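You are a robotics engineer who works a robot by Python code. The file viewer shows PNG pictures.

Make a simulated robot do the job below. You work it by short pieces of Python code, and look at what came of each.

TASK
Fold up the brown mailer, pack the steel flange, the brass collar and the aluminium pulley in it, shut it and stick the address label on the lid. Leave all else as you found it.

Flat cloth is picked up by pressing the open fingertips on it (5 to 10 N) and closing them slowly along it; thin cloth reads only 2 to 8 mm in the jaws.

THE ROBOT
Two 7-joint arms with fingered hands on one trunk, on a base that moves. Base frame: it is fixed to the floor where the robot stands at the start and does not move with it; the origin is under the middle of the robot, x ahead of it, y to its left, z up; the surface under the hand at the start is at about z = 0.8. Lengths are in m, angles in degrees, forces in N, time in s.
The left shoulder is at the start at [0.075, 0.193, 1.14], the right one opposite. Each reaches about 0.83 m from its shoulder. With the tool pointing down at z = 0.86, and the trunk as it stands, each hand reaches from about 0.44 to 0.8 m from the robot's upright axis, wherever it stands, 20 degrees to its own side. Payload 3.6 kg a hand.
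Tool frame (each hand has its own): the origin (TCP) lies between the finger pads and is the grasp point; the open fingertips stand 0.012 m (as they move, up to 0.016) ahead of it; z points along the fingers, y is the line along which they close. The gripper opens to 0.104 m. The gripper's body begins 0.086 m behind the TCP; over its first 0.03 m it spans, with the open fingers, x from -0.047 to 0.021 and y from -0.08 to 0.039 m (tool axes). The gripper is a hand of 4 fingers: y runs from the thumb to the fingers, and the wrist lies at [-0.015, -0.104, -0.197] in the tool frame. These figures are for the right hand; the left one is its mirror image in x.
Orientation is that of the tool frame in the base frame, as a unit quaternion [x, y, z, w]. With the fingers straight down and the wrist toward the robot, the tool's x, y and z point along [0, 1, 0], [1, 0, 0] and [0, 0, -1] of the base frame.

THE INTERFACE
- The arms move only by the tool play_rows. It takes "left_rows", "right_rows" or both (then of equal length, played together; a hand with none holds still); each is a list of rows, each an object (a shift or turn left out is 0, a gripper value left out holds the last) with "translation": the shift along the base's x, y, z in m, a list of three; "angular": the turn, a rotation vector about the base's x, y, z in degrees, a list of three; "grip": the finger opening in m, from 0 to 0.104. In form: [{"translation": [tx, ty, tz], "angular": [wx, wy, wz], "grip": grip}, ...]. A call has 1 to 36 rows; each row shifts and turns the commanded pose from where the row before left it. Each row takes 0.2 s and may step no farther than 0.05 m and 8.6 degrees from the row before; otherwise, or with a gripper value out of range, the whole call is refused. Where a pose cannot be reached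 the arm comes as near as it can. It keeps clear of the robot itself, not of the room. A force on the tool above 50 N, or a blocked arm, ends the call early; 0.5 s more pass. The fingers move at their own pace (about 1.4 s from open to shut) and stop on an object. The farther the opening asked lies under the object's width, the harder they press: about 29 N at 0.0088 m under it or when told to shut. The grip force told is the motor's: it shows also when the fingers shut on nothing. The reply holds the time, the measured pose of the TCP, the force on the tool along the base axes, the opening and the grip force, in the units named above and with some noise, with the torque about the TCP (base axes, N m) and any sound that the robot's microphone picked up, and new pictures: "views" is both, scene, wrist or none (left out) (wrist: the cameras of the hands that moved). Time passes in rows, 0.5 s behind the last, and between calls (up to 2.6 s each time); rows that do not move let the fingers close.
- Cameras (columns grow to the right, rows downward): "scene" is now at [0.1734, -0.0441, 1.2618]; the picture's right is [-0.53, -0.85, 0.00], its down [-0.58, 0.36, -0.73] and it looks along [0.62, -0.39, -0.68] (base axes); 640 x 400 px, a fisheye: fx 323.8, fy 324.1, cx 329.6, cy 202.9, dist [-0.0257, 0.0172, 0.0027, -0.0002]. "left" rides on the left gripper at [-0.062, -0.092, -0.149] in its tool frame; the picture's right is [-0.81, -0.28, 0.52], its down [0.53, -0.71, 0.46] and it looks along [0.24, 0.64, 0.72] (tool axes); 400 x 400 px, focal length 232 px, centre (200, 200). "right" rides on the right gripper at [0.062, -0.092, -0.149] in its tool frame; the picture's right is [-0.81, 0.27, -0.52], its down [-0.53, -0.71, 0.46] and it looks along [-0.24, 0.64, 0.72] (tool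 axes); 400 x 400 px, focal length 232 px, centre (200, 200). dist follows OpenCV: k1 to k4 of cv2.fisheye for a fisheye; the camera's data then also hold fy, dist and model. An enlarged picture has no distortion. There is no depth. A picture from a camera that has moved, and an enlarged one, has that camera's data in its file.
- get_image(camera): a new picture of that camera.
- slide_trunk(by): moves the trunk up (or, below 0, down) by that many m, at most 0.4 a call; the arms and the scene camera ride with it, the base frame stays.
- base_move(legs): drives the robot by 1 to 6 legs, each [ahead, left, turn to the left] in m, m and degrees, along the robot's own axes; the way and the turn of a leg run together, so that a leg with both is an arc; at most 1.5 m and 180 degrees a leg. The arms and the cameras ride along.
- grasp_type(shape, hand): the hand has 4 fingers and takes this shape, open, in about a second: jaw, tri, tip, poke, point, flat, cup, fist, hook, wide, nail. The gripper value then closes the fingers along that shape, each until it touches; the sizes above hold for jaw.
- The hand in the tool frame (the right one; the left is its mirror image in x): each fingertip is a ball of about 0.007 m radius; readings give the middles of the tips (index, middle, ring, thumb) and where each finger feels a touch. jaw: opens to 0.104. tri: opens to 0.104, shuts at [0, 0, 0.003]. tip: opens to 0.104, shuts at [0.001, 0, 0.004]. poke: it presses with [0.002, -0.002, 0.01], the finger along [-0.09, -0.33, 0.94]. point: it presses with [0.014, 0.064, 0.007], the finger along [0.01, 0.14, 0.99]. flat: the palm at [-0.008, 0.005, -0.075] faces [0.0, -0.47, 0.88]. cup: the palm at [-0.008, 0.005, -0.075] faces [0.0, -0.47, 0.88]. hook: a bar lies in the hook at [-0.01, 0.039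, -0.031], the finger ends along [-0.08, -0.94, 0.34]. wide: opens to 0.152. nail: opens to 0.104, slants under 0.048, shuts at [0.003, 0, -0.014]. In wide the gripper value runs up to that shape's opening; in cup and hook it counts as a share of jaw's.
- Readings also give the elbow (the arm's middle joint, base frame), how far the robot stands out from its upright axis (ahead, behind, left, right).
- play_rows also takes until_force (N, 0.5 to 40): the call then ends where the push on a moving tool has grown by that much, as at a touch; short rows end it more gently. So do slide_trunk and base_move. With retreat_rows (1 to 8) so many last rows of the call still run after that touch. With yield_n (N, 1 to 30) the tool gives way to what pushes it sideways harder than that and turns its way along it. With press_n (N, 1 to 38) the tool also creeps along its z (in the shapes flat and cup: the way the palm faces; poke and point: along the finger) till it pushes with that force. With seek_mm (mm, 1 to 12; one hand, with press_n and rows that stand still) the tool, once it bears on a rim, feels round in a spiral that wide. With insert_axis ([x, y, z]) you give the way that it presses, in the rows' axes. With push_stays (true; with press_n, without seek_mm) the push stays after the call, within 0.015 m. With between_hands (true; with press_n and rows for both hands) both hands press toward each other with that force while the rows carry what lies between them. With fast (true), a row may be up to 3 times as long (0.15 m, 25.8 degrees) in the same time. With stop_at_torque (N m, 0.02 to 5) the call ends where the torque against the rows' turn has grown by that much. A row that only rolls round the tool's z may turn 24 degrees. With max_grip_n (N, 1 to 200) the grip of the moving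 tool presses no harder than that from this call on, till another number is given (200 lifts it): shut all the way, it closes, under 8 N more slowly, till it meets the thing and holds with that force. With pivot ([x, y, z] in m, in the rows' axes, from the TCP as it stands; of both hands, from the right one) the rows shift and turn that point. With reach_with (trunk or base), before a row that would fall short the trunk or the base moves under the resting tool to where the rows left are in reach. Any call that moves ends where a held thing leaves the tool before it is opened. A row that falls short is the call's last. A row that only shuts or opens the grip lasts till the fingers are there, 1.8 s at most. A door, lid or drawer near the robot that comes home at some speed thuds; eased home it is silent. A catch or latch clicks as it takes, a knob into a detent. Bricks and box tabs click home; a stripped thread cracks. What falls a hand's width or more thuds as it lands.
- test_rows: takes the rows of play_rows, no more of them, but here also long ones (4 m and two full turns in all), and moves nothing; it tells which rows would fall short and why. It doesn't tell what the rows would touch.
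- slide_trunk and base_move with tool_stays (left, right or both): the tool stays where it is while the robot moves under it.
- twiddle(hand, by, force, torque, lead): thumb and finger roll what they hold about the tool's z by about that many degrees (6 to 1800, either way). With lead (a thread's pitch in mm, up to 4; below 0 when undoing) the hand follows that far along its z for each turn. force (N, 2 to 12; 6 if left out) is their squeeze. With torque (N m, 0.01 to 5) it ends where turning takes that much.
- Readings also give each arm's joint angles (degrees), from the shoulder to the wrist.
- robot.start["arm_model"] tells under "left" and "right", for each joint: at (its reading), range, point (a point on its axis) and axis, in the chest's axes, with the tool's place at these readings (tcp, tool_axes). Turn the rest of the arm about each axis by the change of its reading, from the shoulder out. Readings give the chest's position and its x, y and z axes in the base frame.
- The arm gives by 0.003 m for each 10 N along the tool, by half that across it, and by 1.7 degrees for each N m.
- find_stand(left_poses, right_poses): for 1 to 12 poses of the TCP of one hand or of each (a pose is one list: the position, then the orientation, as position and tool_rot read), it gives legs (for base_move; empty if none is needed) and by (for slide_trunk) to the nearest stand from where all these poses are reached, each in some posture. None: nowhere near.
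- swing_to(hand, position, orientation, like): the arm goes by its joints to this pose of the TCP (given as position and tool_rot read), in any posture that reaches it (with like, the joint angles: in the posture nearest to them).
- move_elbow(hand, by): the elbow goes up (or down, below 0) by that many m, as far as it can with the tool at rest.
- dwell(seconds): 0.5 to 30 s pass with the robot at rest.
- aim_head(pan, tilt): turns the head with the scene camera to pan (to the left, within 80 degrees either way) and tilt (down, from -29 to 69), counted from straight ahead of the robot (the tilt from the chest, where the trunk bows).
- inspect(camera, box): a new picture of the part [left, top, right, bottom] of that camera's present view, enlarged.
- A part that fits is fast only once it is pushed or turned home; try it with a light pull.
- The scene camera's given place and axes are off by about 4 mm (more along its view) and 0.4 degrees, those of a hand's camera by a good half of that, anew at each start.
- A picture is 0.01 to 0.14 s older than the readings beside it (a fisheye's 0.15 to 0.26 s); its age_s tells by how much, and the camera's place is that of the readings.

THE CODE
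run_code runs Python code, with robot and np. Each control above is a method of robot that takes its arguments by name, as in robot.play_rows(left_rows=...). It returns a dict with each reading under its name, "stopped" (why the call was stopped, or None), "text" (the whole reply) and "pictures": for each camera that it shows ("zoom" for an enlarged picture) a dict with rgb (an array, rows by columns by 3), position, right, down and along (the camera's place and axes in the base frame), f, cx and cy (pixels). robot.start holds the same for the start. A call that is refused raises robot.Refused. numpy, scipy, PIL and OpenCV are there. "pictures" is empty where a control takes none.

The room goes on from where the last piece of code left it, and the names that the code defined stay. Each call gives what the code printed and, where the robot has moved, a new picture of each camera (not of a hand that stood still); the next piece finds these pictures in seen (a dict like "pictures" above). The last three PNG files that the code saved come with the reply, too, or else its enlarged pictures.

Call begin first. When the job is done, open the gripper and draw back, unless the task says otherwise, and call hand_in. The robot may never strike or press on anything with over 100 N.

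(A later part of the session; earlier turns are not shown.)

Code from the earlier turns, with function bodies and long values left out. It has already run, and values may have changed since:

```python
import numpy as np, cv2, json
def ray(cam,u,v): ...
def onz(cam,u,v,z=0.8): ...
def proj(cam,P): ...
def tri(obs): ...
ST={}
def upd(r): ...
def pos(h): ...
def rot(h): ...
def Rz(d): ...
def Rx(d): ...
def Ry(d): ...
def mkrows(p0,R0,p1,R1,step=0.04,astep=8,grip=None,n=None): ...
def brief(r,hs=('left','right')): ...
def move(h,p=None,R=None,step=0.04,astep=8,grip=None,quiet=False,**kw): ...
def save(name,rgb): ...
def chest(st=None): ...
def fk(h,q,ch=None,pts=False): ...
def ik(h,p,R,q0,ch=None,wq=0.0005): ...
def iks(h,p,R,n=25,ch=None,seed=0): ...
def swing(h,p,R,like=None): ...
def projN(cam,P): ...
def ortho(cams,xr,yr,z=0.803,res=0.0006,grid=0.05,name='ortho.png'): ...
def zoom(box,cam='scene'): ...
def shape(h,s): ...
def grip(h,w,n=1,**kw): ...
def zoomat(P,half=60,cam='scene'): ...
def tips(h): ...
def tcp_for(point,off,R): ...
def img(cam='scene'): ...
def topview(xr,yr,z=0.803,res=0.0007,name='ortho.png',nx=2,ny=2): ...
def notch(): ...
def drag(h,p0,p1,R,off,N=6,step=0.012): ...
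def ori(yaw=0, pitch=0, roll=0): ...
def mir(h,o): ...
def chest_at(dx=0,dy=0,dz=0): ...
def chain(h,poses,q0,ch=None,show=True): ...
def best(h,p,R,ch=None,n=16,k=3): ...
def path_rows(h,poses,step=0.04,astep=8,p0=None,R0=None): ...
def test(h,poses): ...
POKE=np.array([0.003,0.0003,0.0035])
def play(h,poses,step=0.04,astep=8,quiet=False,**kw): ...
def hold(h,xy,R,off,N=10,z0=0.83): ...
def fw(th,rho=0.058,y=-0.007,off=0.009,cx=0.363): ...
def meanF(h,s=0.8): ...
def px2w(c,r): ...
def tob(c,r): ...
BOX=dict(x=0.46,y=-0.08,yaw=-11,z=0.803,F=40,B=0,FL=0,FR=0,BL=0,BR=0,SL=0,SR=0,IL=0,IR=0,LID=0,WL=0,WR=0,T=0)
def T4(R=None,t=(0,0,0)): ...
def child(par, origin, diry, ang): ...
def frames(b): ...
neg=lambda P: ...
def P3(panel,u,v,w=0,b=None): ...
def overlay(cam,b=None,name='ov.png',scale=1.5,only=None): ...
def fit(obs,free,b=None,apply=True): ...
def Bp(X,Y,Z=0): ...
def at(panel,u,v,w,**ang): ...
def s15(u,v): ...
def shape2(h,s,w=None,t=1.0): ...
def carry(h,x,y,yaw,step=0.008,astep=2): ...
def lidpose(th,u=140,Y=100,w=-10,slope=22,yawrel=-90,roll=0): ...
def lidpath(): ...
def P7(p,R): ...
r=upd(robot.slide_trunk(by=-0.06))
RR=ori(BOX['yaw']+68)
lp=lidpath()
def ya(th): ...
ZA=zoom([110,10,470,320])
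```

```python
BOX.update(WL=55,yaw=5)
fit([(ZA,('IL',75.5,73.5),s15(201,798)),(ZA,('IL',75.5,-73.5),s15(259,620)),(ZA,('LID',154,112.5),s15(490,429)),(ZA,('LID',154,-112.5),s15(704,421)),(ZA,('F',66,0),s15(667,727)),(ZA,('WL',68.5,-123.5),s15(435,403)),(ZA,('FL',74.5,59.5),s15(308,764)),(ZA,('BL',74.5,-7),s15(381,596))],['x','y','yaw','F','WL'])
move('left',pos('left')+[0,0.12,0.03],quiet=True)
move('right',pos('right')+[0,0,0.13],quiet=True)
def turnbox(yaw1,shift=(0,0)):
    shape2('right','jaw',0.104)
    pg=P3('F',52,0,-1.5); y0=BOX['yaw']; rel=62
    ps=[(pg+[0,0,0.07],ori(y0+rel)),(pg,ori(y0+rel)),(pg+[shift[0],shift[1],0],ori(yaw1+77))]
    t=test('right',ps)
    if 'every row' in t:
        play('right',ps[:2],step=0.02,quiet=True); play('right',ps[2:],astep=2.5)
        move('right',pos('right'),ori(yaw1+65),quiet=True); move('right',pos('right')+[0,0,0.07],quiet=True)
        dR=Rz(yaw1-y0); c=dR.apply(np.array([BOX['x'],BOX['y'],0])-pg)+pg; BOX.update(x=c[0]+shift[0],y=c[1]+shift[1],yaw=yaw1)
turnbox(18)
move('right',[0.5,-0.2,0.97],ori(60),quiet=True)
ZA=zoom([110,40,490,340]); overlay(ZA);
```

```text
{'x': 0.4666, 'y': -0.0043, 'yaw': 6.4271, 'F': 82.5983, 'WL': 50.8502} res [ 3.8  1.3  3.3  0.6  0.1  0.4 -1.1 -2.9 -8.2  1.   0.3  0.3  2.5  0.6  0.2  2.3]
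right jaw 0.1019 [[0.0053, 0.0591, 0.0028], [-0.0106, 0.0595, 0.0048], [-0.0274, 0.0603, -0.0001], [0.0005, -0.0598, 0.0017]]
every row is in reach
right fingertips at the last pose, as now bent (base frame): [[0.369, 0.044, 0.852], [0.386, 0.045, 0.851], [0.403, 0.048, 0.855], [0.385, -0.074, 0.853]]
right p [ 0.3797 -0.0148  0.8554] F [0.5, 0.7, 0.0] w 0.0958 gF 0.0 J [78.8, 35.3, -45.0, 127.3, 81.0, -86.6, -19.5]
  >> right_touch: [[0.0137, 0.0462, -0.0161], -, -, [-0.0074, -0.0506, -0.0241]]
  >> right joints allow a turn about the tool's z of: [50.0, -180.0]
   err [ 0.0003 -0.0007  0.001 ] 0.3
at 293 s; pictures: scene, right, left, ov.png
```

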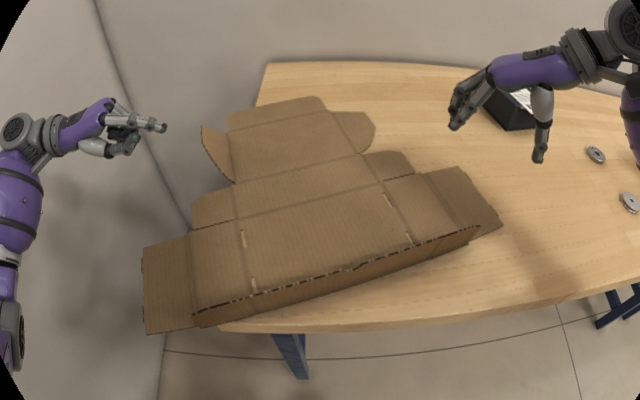

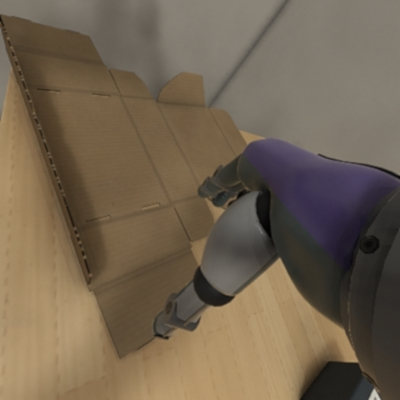

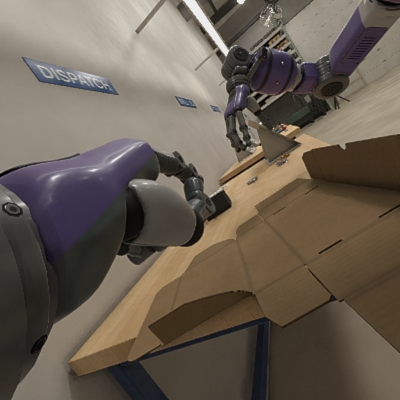

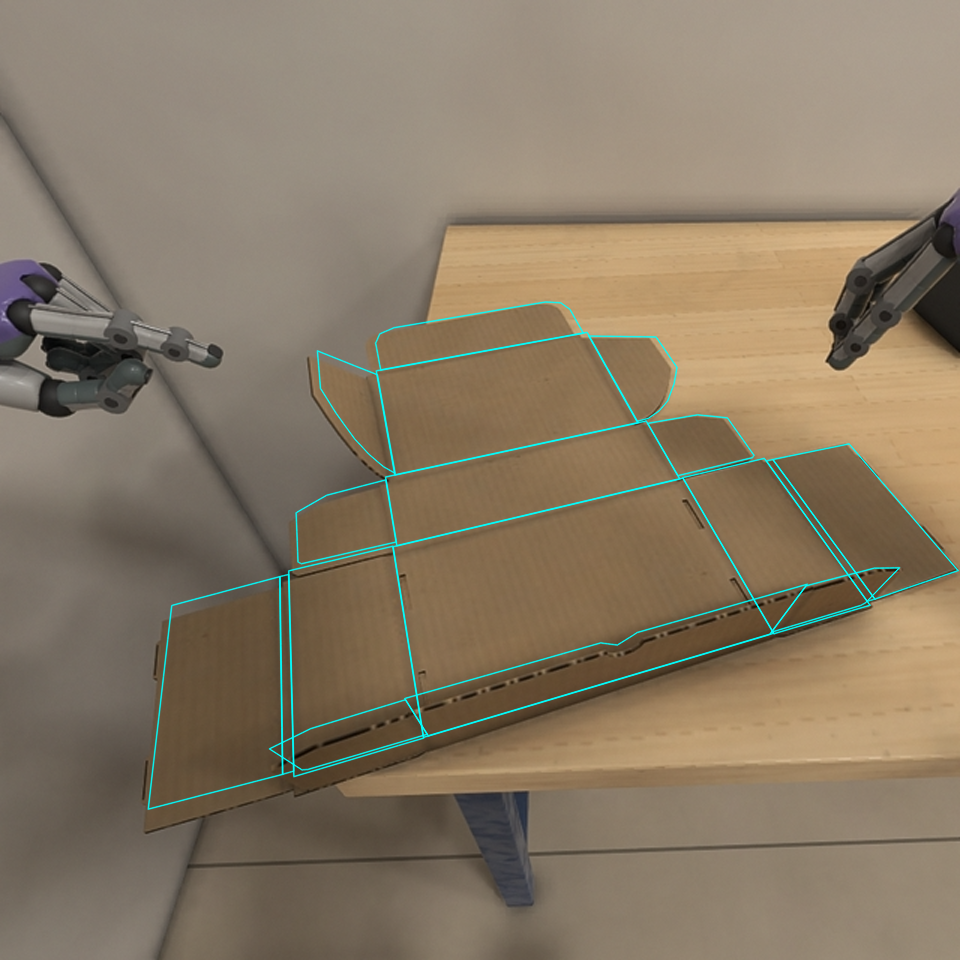

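```python
fit([(ZA,('IL',75.5,73.5),s15(145,829)),(ZA,('IL',75.5,-73.5),s15(163,621)),(ZA,('IR',75.5,73.5),s15(846,444)),(ZA,('IR',75.5,-73.5),s15(955,568)),(ZA,('LID',154,112.5),s15(371,374)),(ZA,('LID',154,-112.5),s15(579,333)),(ZA,('F',66,0),s15(624,652)),(ZA,('WL',68.5,-123.5),s15(310,356)),(ZA,('WR',68.5,123.5),s15(649,338))],['x','y','yaw','F','WL'])
def toB(p): return (np.linalg.inv(frames(BOX)['base'])@np.r_[p,1])[:3]*1000
for uv in((446,226),(428,318)): print(onz(ZA,*s15(*uv)))
def tedge(x): return 0.162+(x-0.327)*0.036
for X in(200,230,260,290):
    p=Bp(X,112); print(X,p,'overhang',p[1]-tedge(p[0]))
```

```text
{'x': 0.4576, 'y': 0.0126, 'yaw': 19.3505, 'F': 81.9192, 'WL': 52.7312} res [ 0.9 -0.   1.6 -1.  -0.8 -0.7  1.1  0.2 -2.1  1.7  0.5  1.  -1.5  0.6 -0.1 -0.1  0.   0.2]
[1.0452 0.1912 0.8   ]
[0.8246 0.1799 0.8   ]
200 [0.6092 0.1845 0.803 ] overhang 0.01235028493257434
230 [0.6375 0.1944 0.803 ] overhang 0.02127165942245235
260 [0.6658 0.2044 0.803 ] overhang 0.030193033912330358
290 [0.6941 0.2143 0.803 ] overhang 0.03911440840220837
at 293 s; pictures: none, as the robot has not moved
```

```python
shape2('right','poke')
RR=ori(BOX['yaw']+68)
move('right',tcp_for(Bp(-15,10,130),POKE,RR),RR,quiet=True)
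lp=[lidpose(-8,182,175,yawrel=-70,slope=18),lidpose(-8,182,99,yawrel=-70,slope=18),lidpose(12,180,97,yawrel=-72,slope=14),lidpose(20,160,84,yawrel=-76,slope=10),lidpose(40,145,84,yawrel=-84,slope=10),lidpose(100,145,84,yawrel=-90,slope=12),lidpose(134,145,84,yawrel=-88,slope=30)]
t=test('left',[(lp[0][0]+[0,0.02,0.12],lp[0][1])]+lp)
if 'every row' in t:
    hold('right',Bp(-15,10)[:2],RR,POKE,18)
    play('left',[(lp[0][0]+[0,0.02,0.12],lp[0][1]),lp[0]],step=0.025,quiet=True)
    play('left',[lp[1]],step=0.012,quiet=True); print(toB(tips('left')[0]),meanF('left'))
    play('left',[lp[2]],step=0.006,quiet=True); print(toB(tips('left')[0]),meanF('left'),ST.get('left_touch'))
    ZA=zoom([110,40,490,340]); overlay(ZA,dict(BOX,B=12));
```

```text
right poke 0.0 [[0.0021, 0.0009, 0.0032], [-0.0088, -0.0039, -0.0472], [-0.0248, -0.007, -0.0552], [0.0064, -0.0032, -0.0412]]
every row is in reach
left fingertips at the last pose, as now bent (base frame): [[0.415, 0.088, 0.915], [0.406, 0.179, 0.922], [0.417, 0.19, 0.925], [0.397, 0.124, 0.919]]
right p [0.4446 0.0171 0.8118] F [1.4, 1.9, 18.1] w 0.0 gF 0.0 J [78.4, 28.9, -48.7, 112.6, 72.1, -80.6, -22.7]
  >> left_mean force: [-0.09, -0.06, 0.27]
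  >> right_mean force: [0.23, 1.54, 14.91]
  >> right_still pressing with: 18
  >> right_touch: [[0.0045, 0.0023, 0.0089], -, -, -]
  >> right joints allow a turn about the tool's z of: [90.0, -170.0]
[0.4421 0.0152 0.8094]
[258.7605 100.385  -33.4647] [-0.39 -0.05 -0.15]
[258.1385  94.9084  27.9486] [-0.41  1.09 -1.65] [[-0.0163, 0.065, -0.0277], None, None, None]
at 315 s; pictures: scene, right, left, ov.png
```

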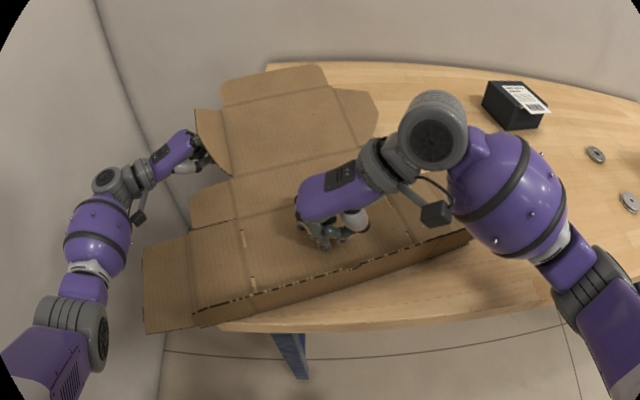

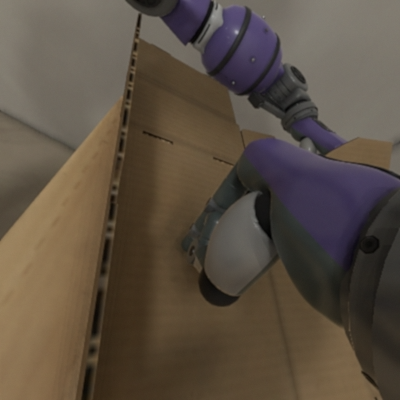

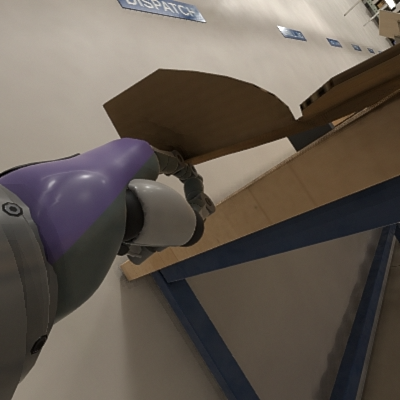

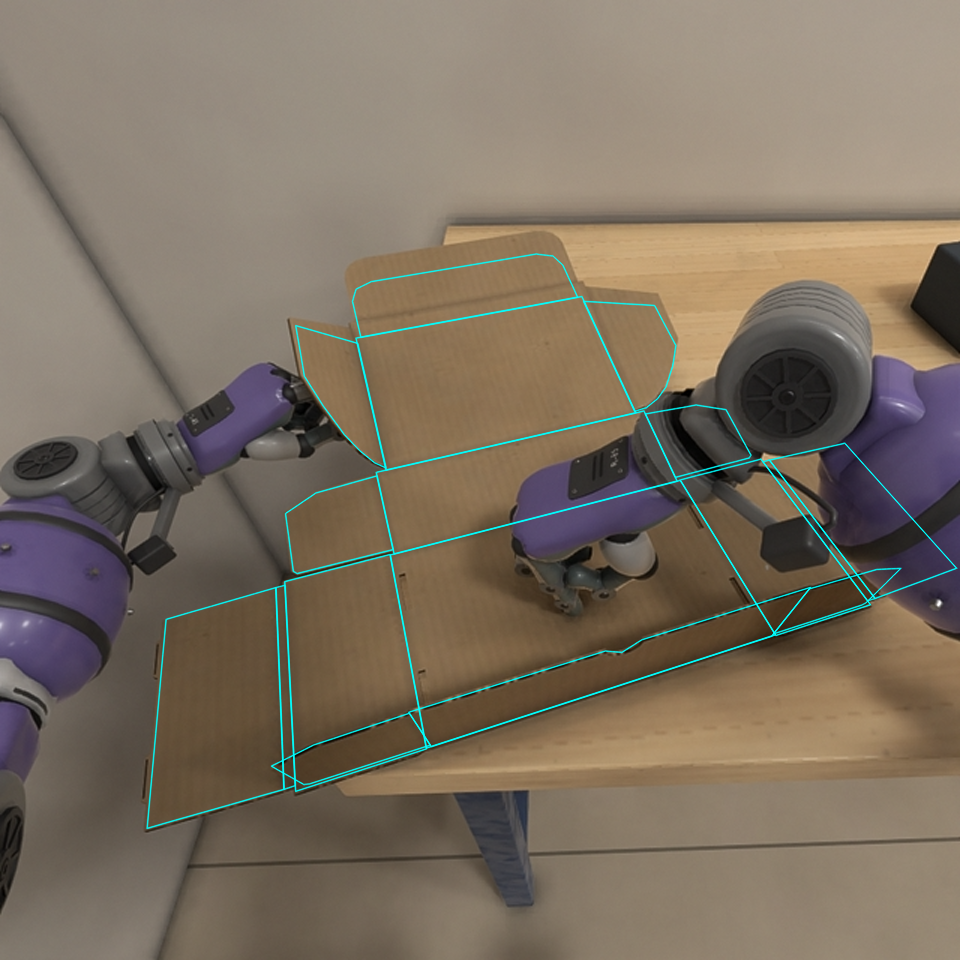

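```python
steps=[(17,170,92,-78,3),(24,160,86,-82,-3),(33,150,84,-85,-2),(42,145,84,-87,2),(52,145,84,-88,7),(62,145,84,-90,10)]
ps=[lidpose(t,u,Y,yawrel=y,slope=s) for t,u,Y,y,s in steps]
t=test('left',ps)
if 'every row' in t:
    for s,p in zip(steps,ps):
        play('left',[p],step=0.007,astep=3,quiet=True); F=meanF('left',0.6); print(s[0],toB(tips('left')[0]).round(0),F,ST.get('left_touch'))
        if np.linalg.norm(F)<0.7: break
ZA=zoom([110,0,490,340]); overlay(ZA,dict(BOX,B=s[0]));
```

```text
every row is in reach
left fingertips at the last pose, as now bent (base frame): [[0.578, 0.144, 0.928], [0.571, 0.233, 0.903], [0.583, 0.244, 0.904], [0.56, 0.18, 0.917]]
17 [243.  93.  40.] [ 0.34  1.74 -1.94] [[-0.0163, 0.064, -0.0258], None, None, None]
24 [230.  87.  58.] [ 1.63  1.67 -1.83] [[-0.0174, 0.0632, -0.0308], None, None, None]
33 [210.  84.  70.] [ 1.67  0.51 -1.82] [[-0.0179, 0.0599, -0.0351], None, None, None]
42 [194.  82.  89.] [ 1.3   0.52 -2.02] [[-0.018, 0.0587, -0.0352], None, None, None]
52 [177.  86. 110.] [ 1.47 -0.1  -1.39] [[-0.0204, 0.0604, -0.034], None, None, None]
62 [155.  84. 123.] [ 1.14  0.98 -0.75] [[-0.0203, 0.0573, -0.0348], None, None, None]
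at 326 s; pictures: scene, left, ov.png
```

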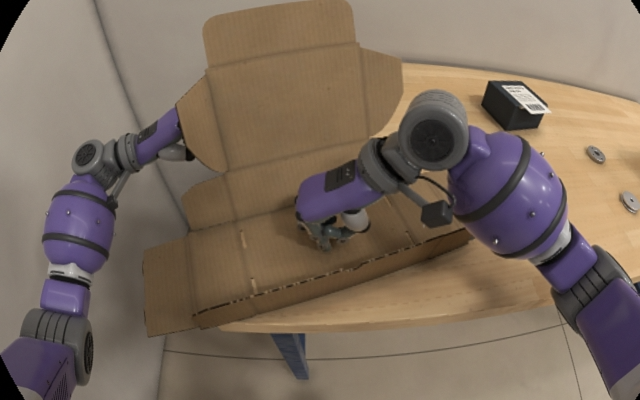

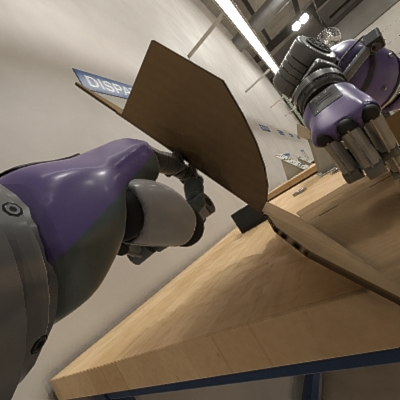

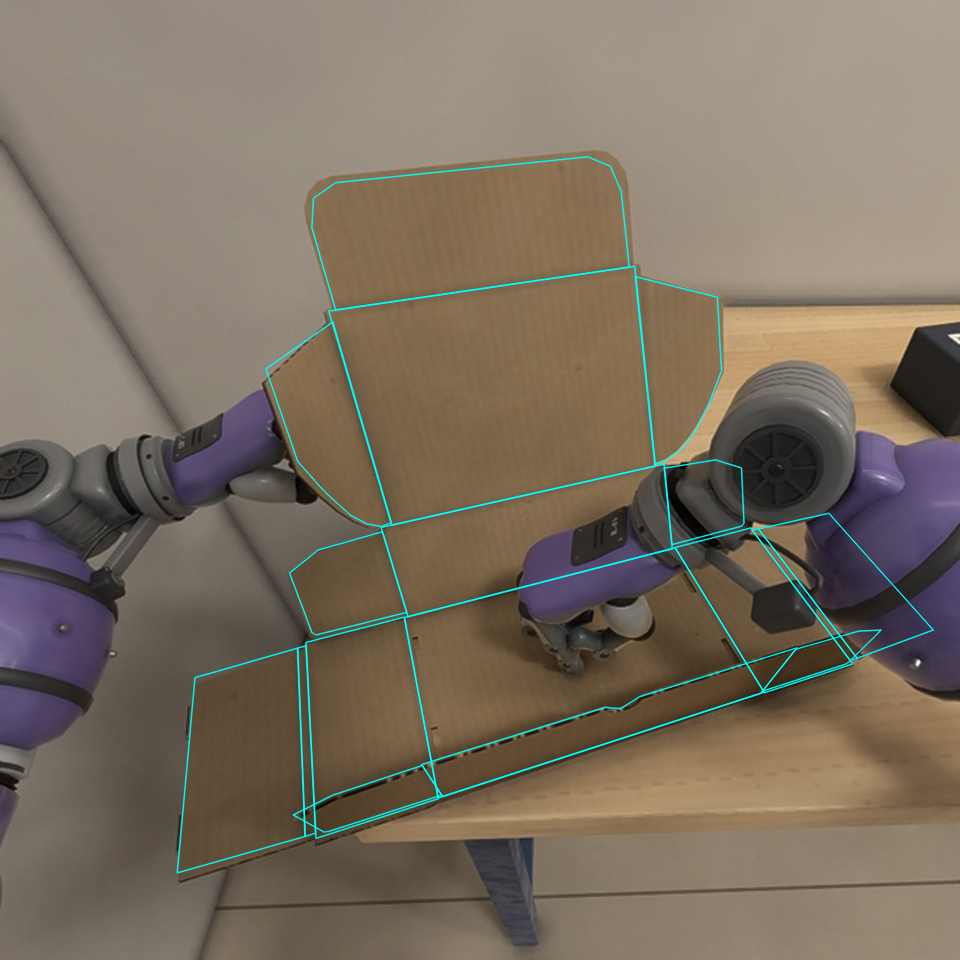

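```python
steps=[(72,142,84,-90,14),(82,138,84,-90,18),(90,135,84,-90,20),(97,135,84,-90,22)]
ps=[lidpose(t,u,Y,yawrel=y,slope=s) for t,u,Y,y,s in steps]
for s,p in zip(steps,ps):
    play('left',[p],step=0.007,astep=3,quiet=True); F=meanF('left',0.6); print(s[0],toB(tips('left')[0]).round(0),F,ST.get('left_touch'),ST.get('right_touch'))
    if np.linalg.norm(F)<0.5: break
upd(robot.aim_head(pan=5,tilt=38))
ZA=zoom([120,30,520,390]); overlay(ZA,dict(BOX,B=s[0]));
```

```text
72 [136.  85. 132.] [ 1.2  -0.01 -0.76] [[-0.0203, 0.0561, -0.0343], None, None, None] [[0.0047, 0.0042, 0.0109], None, None, None]
82 [108.  85. 136.] [ 1.39  1.28 -0.35] [[-0.0209, 0.0589, -0.024], None, None, None] [[0.005, 0.0038, 0.0112], None, None, None]
90 [ 91.  85. 136.] [1.04 2.44 1.04] [[-0.0212, 0.0581, -0.0156], None, None, [-0.0228, 0.0383, -0.0222]] [[0.005, 0.0043, 0.0109], None, None, None]
97 [ 73.  84. 135.] [ 0.33  2.76 -0.24] [None, None, None, [-0.023, 0.0373, -0.0204]] [[0.0046, 0.005, 0.011], None, None, None]
at 334 s; pictures: scene, left, ov.png
```

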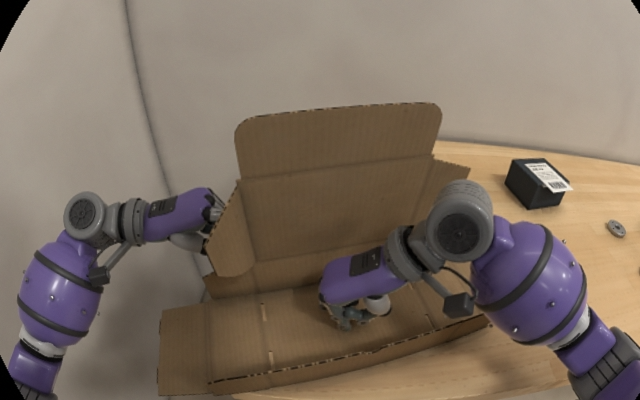

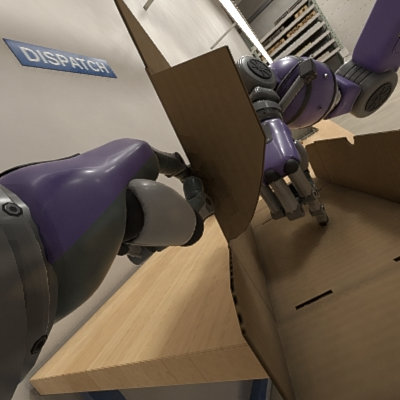

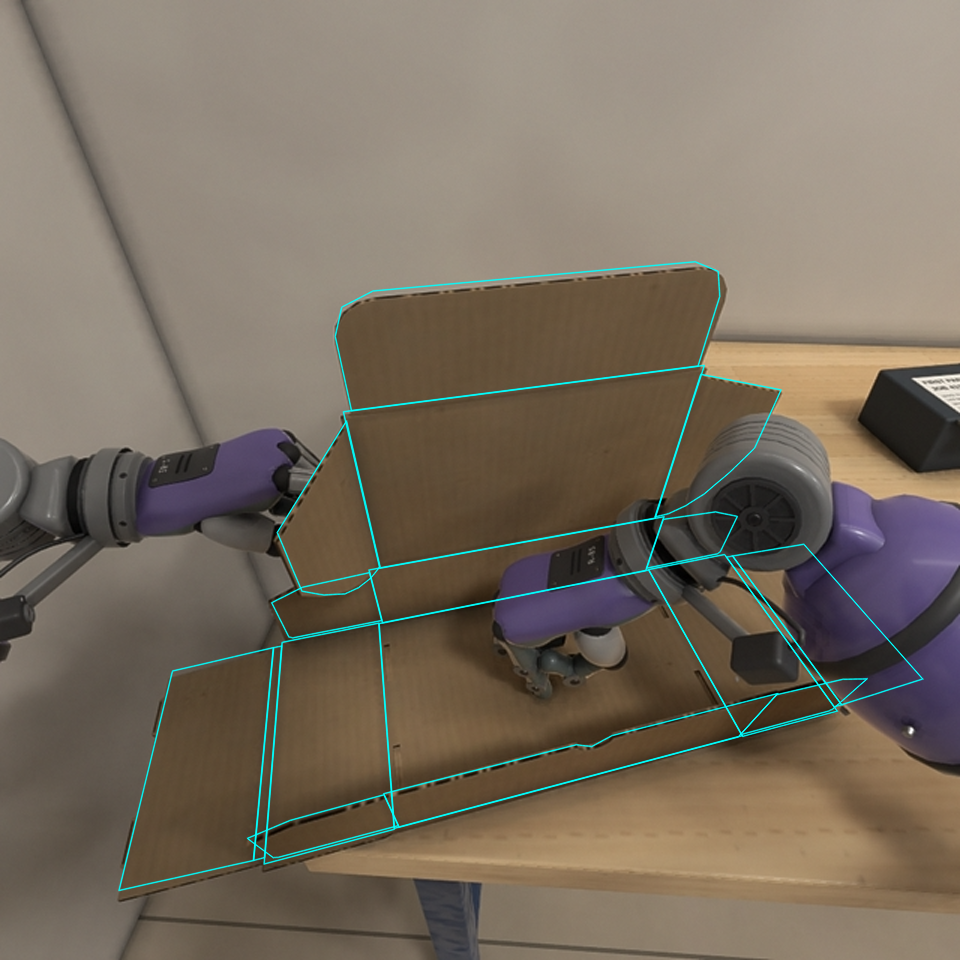

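```python
steps=[(85,138,84,-90,18),(72,142,84,-90,14),(58,145,84,-88,10),(46,145,90,-87,8),(44,145,190,-87,8)]
play('left',[lidpose(t,u,Y,yawrel=y,slope=s) for t,u,Y,y,s in steps],step=0.01,astep=3,quiet=True); print(meanF('left',2))
move('left',pos('left')+[-0.03,0.03,0.05],quiet=True)
ZA=zoom([120,30,520,390]); overlay(ZA,dict(BOX,B=60));
ZB=zoom([0,0,400,400],'left'); overlay(ZB,dict(BOX,B=60),'ov2.png');
```

```text
[-0.14 -0.24  0.04]
at 342 s; pictures: scene, left, ov.png, ov2.png
```

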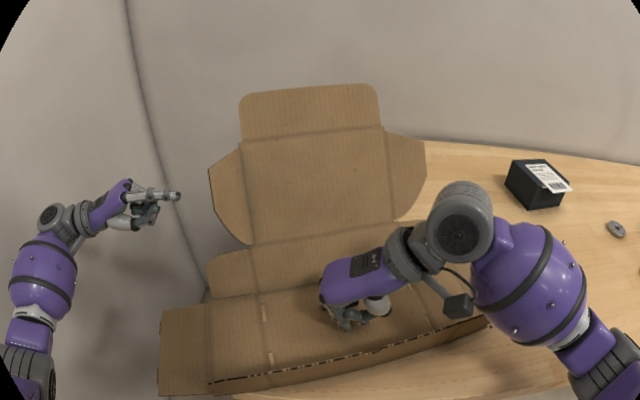

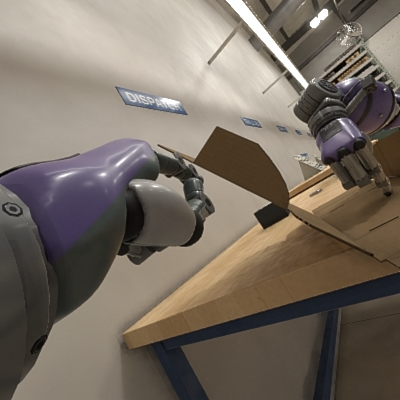

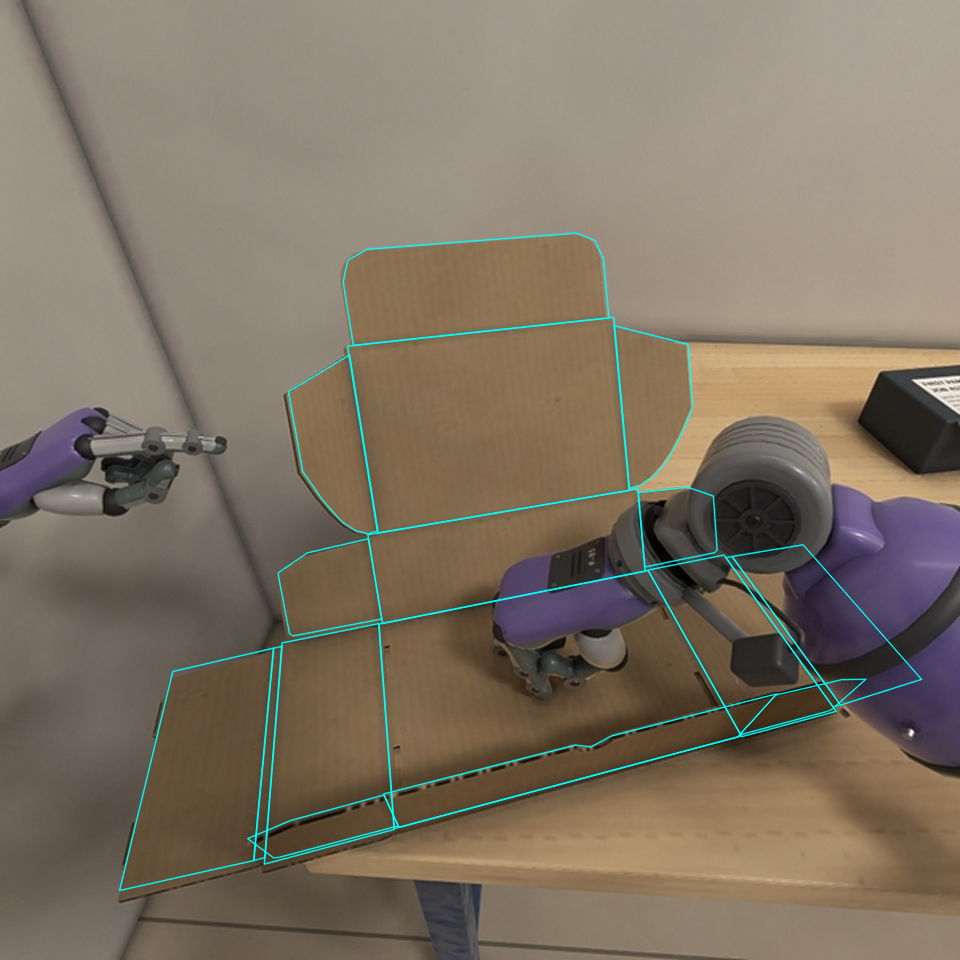

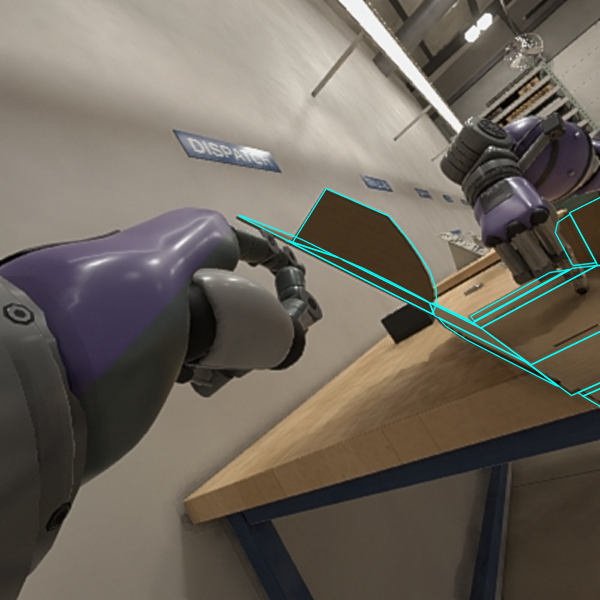

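```python
BOX.update(B=60,F=81,WL=50)
move('right',pos('right')+[0,0,0.10],quiet=True)
RR=ori(BOX['yaw']+85,28)
ph=Bp(-15,-182)
t=test('right',[(tcp_for(ph+[0,0,0.11],POKE,RR),RR),(tcp_for(ph+[0,0,0.007],POKE,RR),RR)])
def lp2(t,u=140,Y=86): return lidpose(t,u,Y,yawrel=-90,slope=5,roll=max(0,t-50))
ps=[lp2(50,Y=170),lp2(50)]+[lp2(t) for t in(70,90,110,125,142)]
t2=test('left',ps); chain('left',ps,ST['left_joint angles'])
if 'every row' in t:
    play('right',[(tcp_for(ph+[0,0,0.11],POKE,RR),RR)],quiet=True)
    hold('right',ph[:2],RR,POKE,22)
```

```text
every row is in reach
right fingertips at the last pose, as now bent (base frame): [[0.504, -0.164, 0.807], [0.522, -0.187, 0.849], [0.539, -0.189, 0.855], [0.506, -0.187, 0.845]]
every row is in reach
left fingertips at the last pose, as now bent (base frame): [[0.405, 0.085, 0.899], [0.407, 0.174, 0.925], [0.404, 0.18, 0.94], [0.406, 0.126, 0.896]]
0 [ 65.  37.  -6.  55. 132. -87. -91.] e 0.0000 0.0 mg 28 elbow [0.24 0.38 0.89] wrist [0.51 0.48 0.86]
1 [ 66.  32. -13.  61. 131. -76. -90.] e 0.0000 0.0 mg 33 elbow [0.25 0.36 0.87] wrist [0.54 0.4  0.86]
2 [  60.   34.   -8.   77.  129.  -73. -101.] e 0.0000 0.0 mg 35 elbow [0.23 0.37 0.87] wrist [0.51 0.39 0.9 ]
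3 [  53.   33.   -1.   92.  123.  -73. -110.] e 0.0000 0.0 mg 41 elbow [0.2  0.37 0.85] wrist [0.48 0.38 0.93]
4 [  45.   29.    8.  105.  117.  -76. -122.] e 0.0000 0.0 mg 39 elbow [0.17 0.35 0.83] wrist [0.43 0.37 0.94]
5 [  39.   26.   12.  113.  113.  -79. -133.] e 0.0000 0.0 mg 31 elbow [0.14 0.34 0.81] wrist [0.4  0.35 0.94]
6 [  33.   17.   17.  121.  107.  -86. -148.] e 0.0000 0.0 mg 23 elbow [0.11 0.3  0.79] wrist [0.36 0.34 0.93]
right p [ 0.508  -0.1632  0.8083] F [-2.3, -1.4, 20.2] w 0.0 gF 0.0 J [73.2, 35.7, -23.8, 71.3, 109.1, -100.4, -82.9]
  >> left_mean force: [0.12, -0.07, 0.15]
  >> right_mean force: [-1.19, -3.48, 18.45]
  >> right_still pressing with: 22
  >> right_touch: [[0.0045, 0.0026, 0.0081], -, -, -]
  >> right joints allow a turn about the tool's z of: [240.0, -90.0]
[ 0.5057 -0.1619  0.8061]
at 351 s; pictures: scene, right
```

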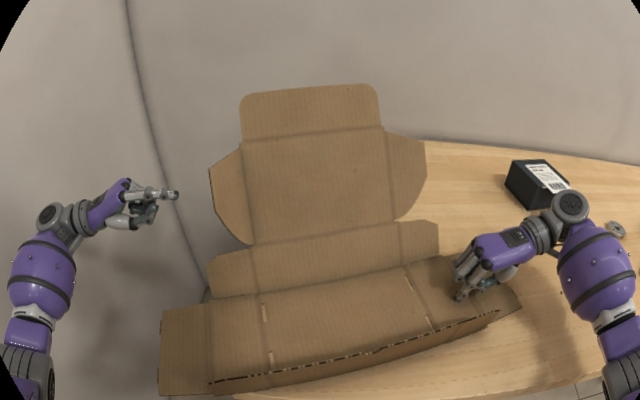

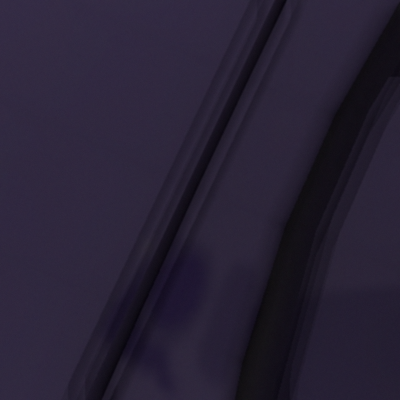

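```python
play('left',[lp2(48,Y=175)],step=0.02,quiet=True); play('left',[lp2(48)],step=0.012,quiet=True)
for ths in([60,70,80],[90,100],[110,118,125]):
    play('left',[lp2(t) for t in ths],step=0.007,astep=3,quiet=True); F=meanF('left',0.6); print(ths[-1],toB(tips('left')[0]).round(0),F,ST.get('left_touch'),ST.get('right_touch'))
    if np.linalg.norm(F)<0.3: break
ZA=zoom([120,30,520,390]); overlay(ZA,dict(BOX,B=ths[-1]-4,LID=10));
ZB=zoom([0,0,400,400],'left'); overlay(ZB,dict(BOX,B=ths[-1]-4,LID=10),'ov2.png');
```

```text
80 [114.  87. 135.] [ 0.67  0.46 -0.38] [[-0.0185, 0.0596, -0.0328], None, None, None] [[0.0047, 0.0028, 0.0105], None, None, None]
100 [ 66.  86. 138.] [ 1.2   0.05 -0.05] [[-0.0195, 0.0616, -0.0329], None, None, None] [[0.0027, 0.0038, 0.0086], None, None, None]
125 [  7.  85. 121.] [1.22 0.5  0.3 ] [[-0.0194, 0.0618, -0.0316], None, None, None] [[0.0025, 0.0043, 0.0099], None, None, None]
at 364 s; pictures: scene, left, ov.png, ov2.png
```

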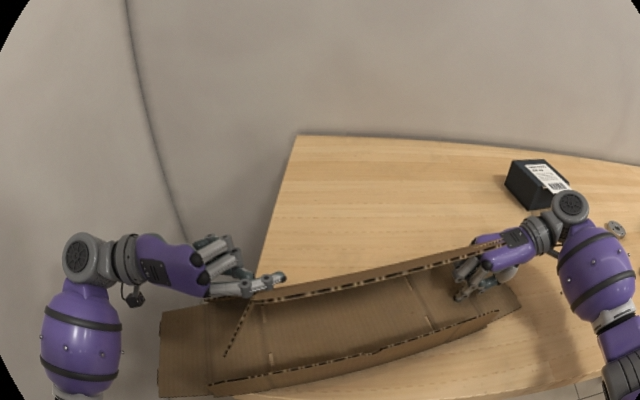

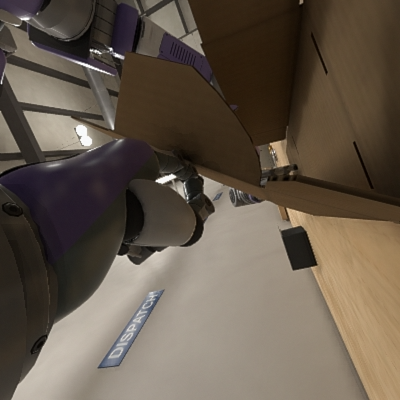

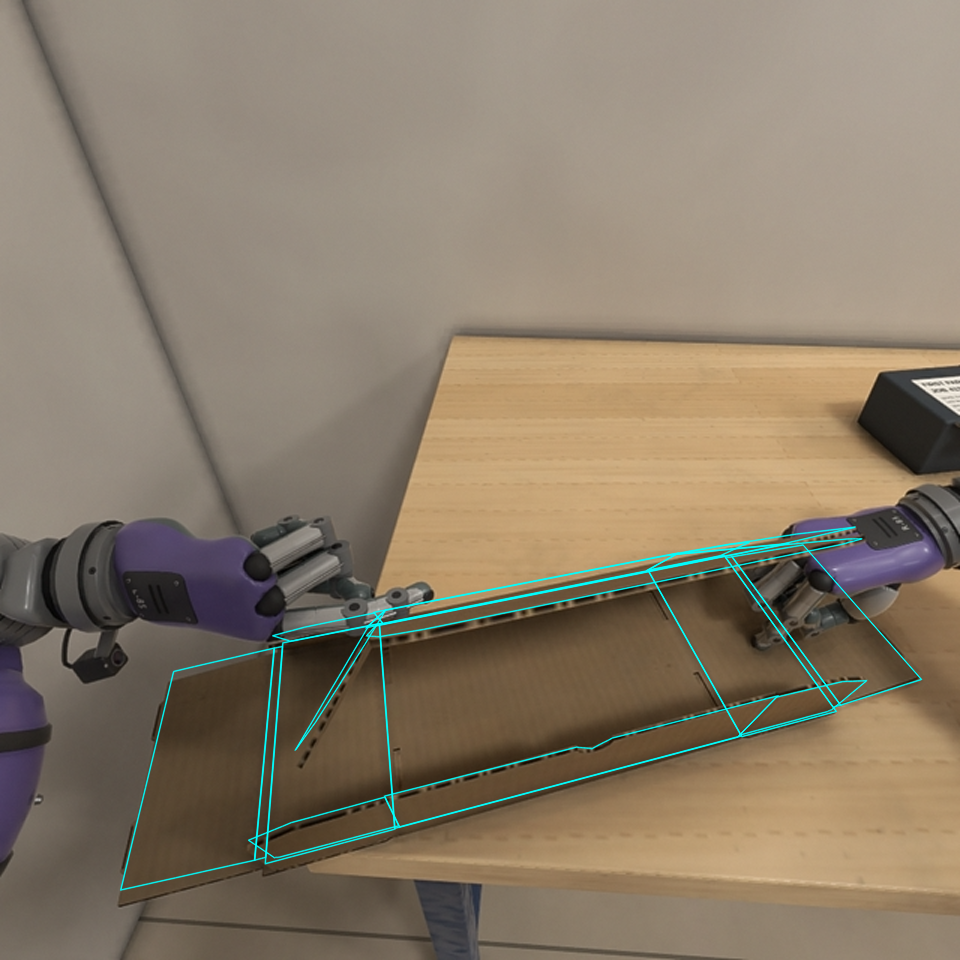

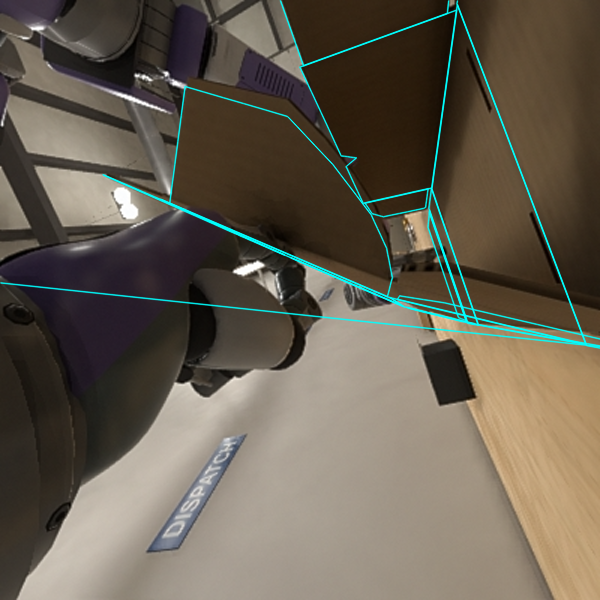

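```python
play('left',[lp2(t) for t in(133,141)],step=0.007,astep=3,quiet=True); F=meanF('left',2); print(toB(tips('left')[0]).round(0),F,ST.get('left_touch'),ST.get('right_touch'))
ZB=zoom([0,0,400,400],'left'); overlay(ZB,dict(BOX,B=139,LID=10),'ov3.png');
play('left',[lp2(t) for t in(130,115,100,88,78)]+[lp2(76,Y=185)],step=0.01,astep=4,quiet=True); print(meanF('left',1))
move('left',pos('left')+[-0.03,0.03,0.0],quiet=True); print(ST['t'])
ZA=zoom([120,30,520,390]); overlay(ZA,dict(BOX,B=93));
ZB=zoom([0,0,400,400],'left'); overlay(ZB,dict(BOX,B=93),'ov2.png');
```

```text
[-25.  88.  97.] [1.66 0.74 3.18] [[-0.0203, 0.0597, -0.0301], None, None, None] [[0.0035, 0.0049, 0.0093], None, None, None]
[-0.02 -0.07  0.14]
375.1
at 375 s; pictures: scene, left, ov3.png, ov.png, ov2.png
```

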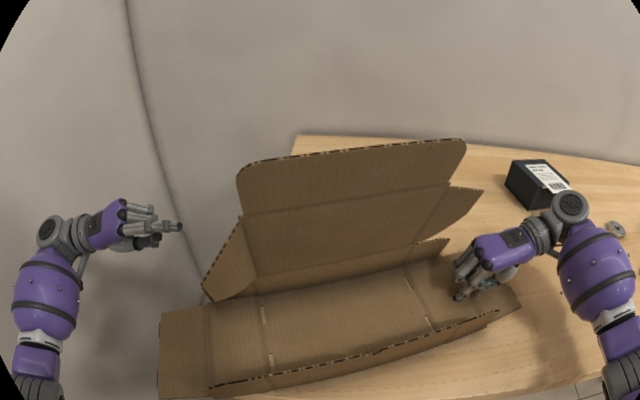

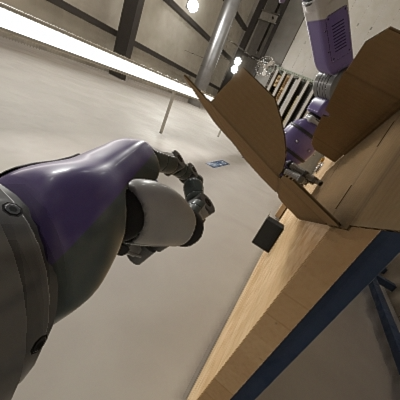

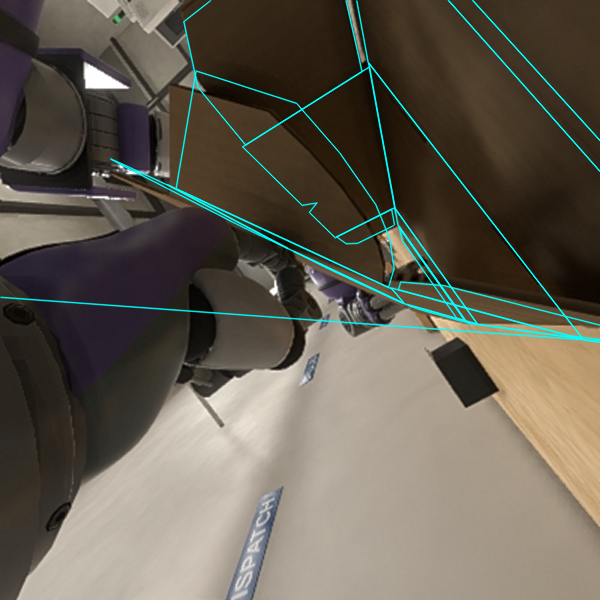

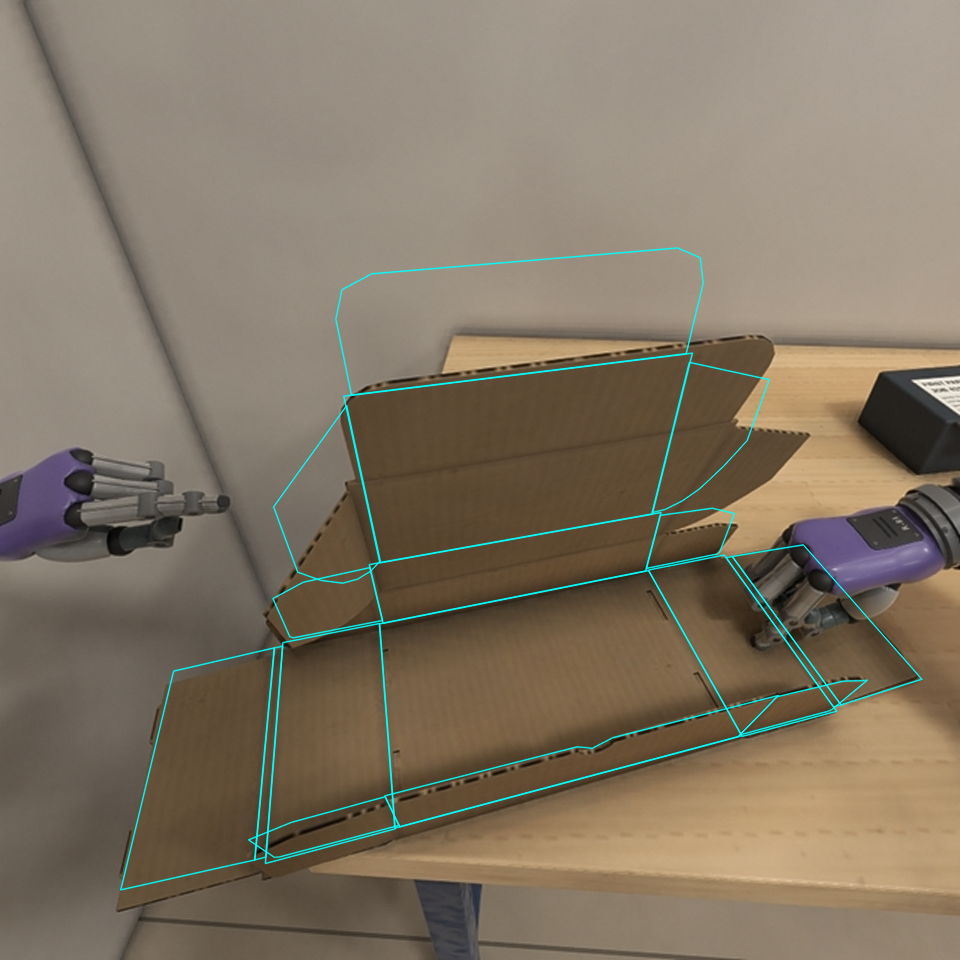

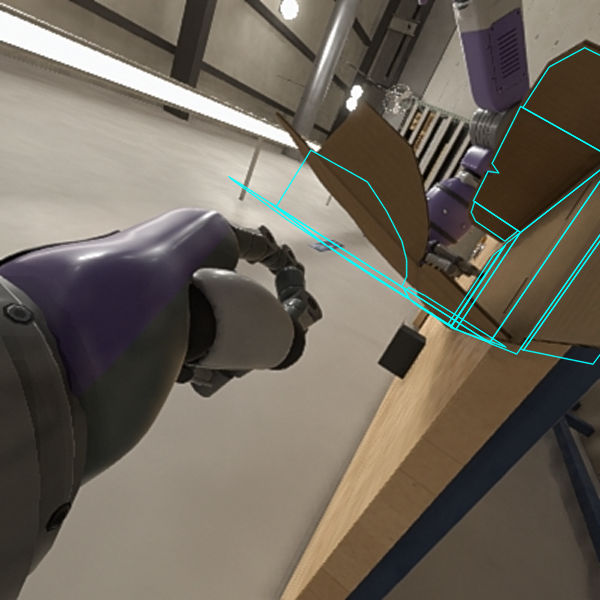

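```python
BOX.update(B=103,LID=8)
fit([(ZA,('IL',75.5,73.5),s15(117,908)),(ZA,('LID',154,112.5),s15(347,482)),(ZA,('LID',154,-112.5),s15(737,420)),(ZA,('WR',68.5,123.5),s15(809,434)),(ZA,('BR',74.5,59.5),s15(736,524)),(ZA,('BR',0,75),s15(665,534)),(ZA,('F',66,0),s15(597,752)),(ZA,('FR',74.5,-59.5),s15(865,679)),(ZA,('base',79.5,-120.5),s15(648,569)),(ZA,('SL',78.5,80),s15(263,877)),(ZB,('T',72,100),s15(277,115)),(ZB,('WL',68.5,-123.5),s15(361,101))],['x','y','yaw','B','LID','F','WL'])
move('right',pos('right')+[0.01,-0.04,0.06],quiet=True)
ims=[]
for i in range(3):
    ims.append(zoom([100,20,400,320],'left')['rgb']); print(ST['t']); 
    if i<2: upd(robot.dwell(seconds=25))
a=np.stack([cv2.cvtColor(np.ascontiguousarray(x).astype(np.uint8),cv2.COLOR_RGB2GRAY) for x in ims],-1); save('creep.png',a)
ZA=zoom([120,30,520,390]); overlay(ZA);
```

```text
{'x': 0.4544, 'y': 0.0122, 'yaw': 20.5002, 'B': 106.4645, 'LID': 2.7495, 'F': 81.103, 'WL': 39.3876} res [ 0.3 -0.9  0.3 -0.5 -0.2 -1.5 -0.1 -2.1  2.2  0.9  1.1 -0.9 -1.1  0.1  1.2 -0.5 -3.3  1.7  1.6 -0.7 -1.7 -6.1 -0.3 -1.1]
375.9
400.9
425.9
at 426 s; pictures: scene, right, creep.png, ov.png
```

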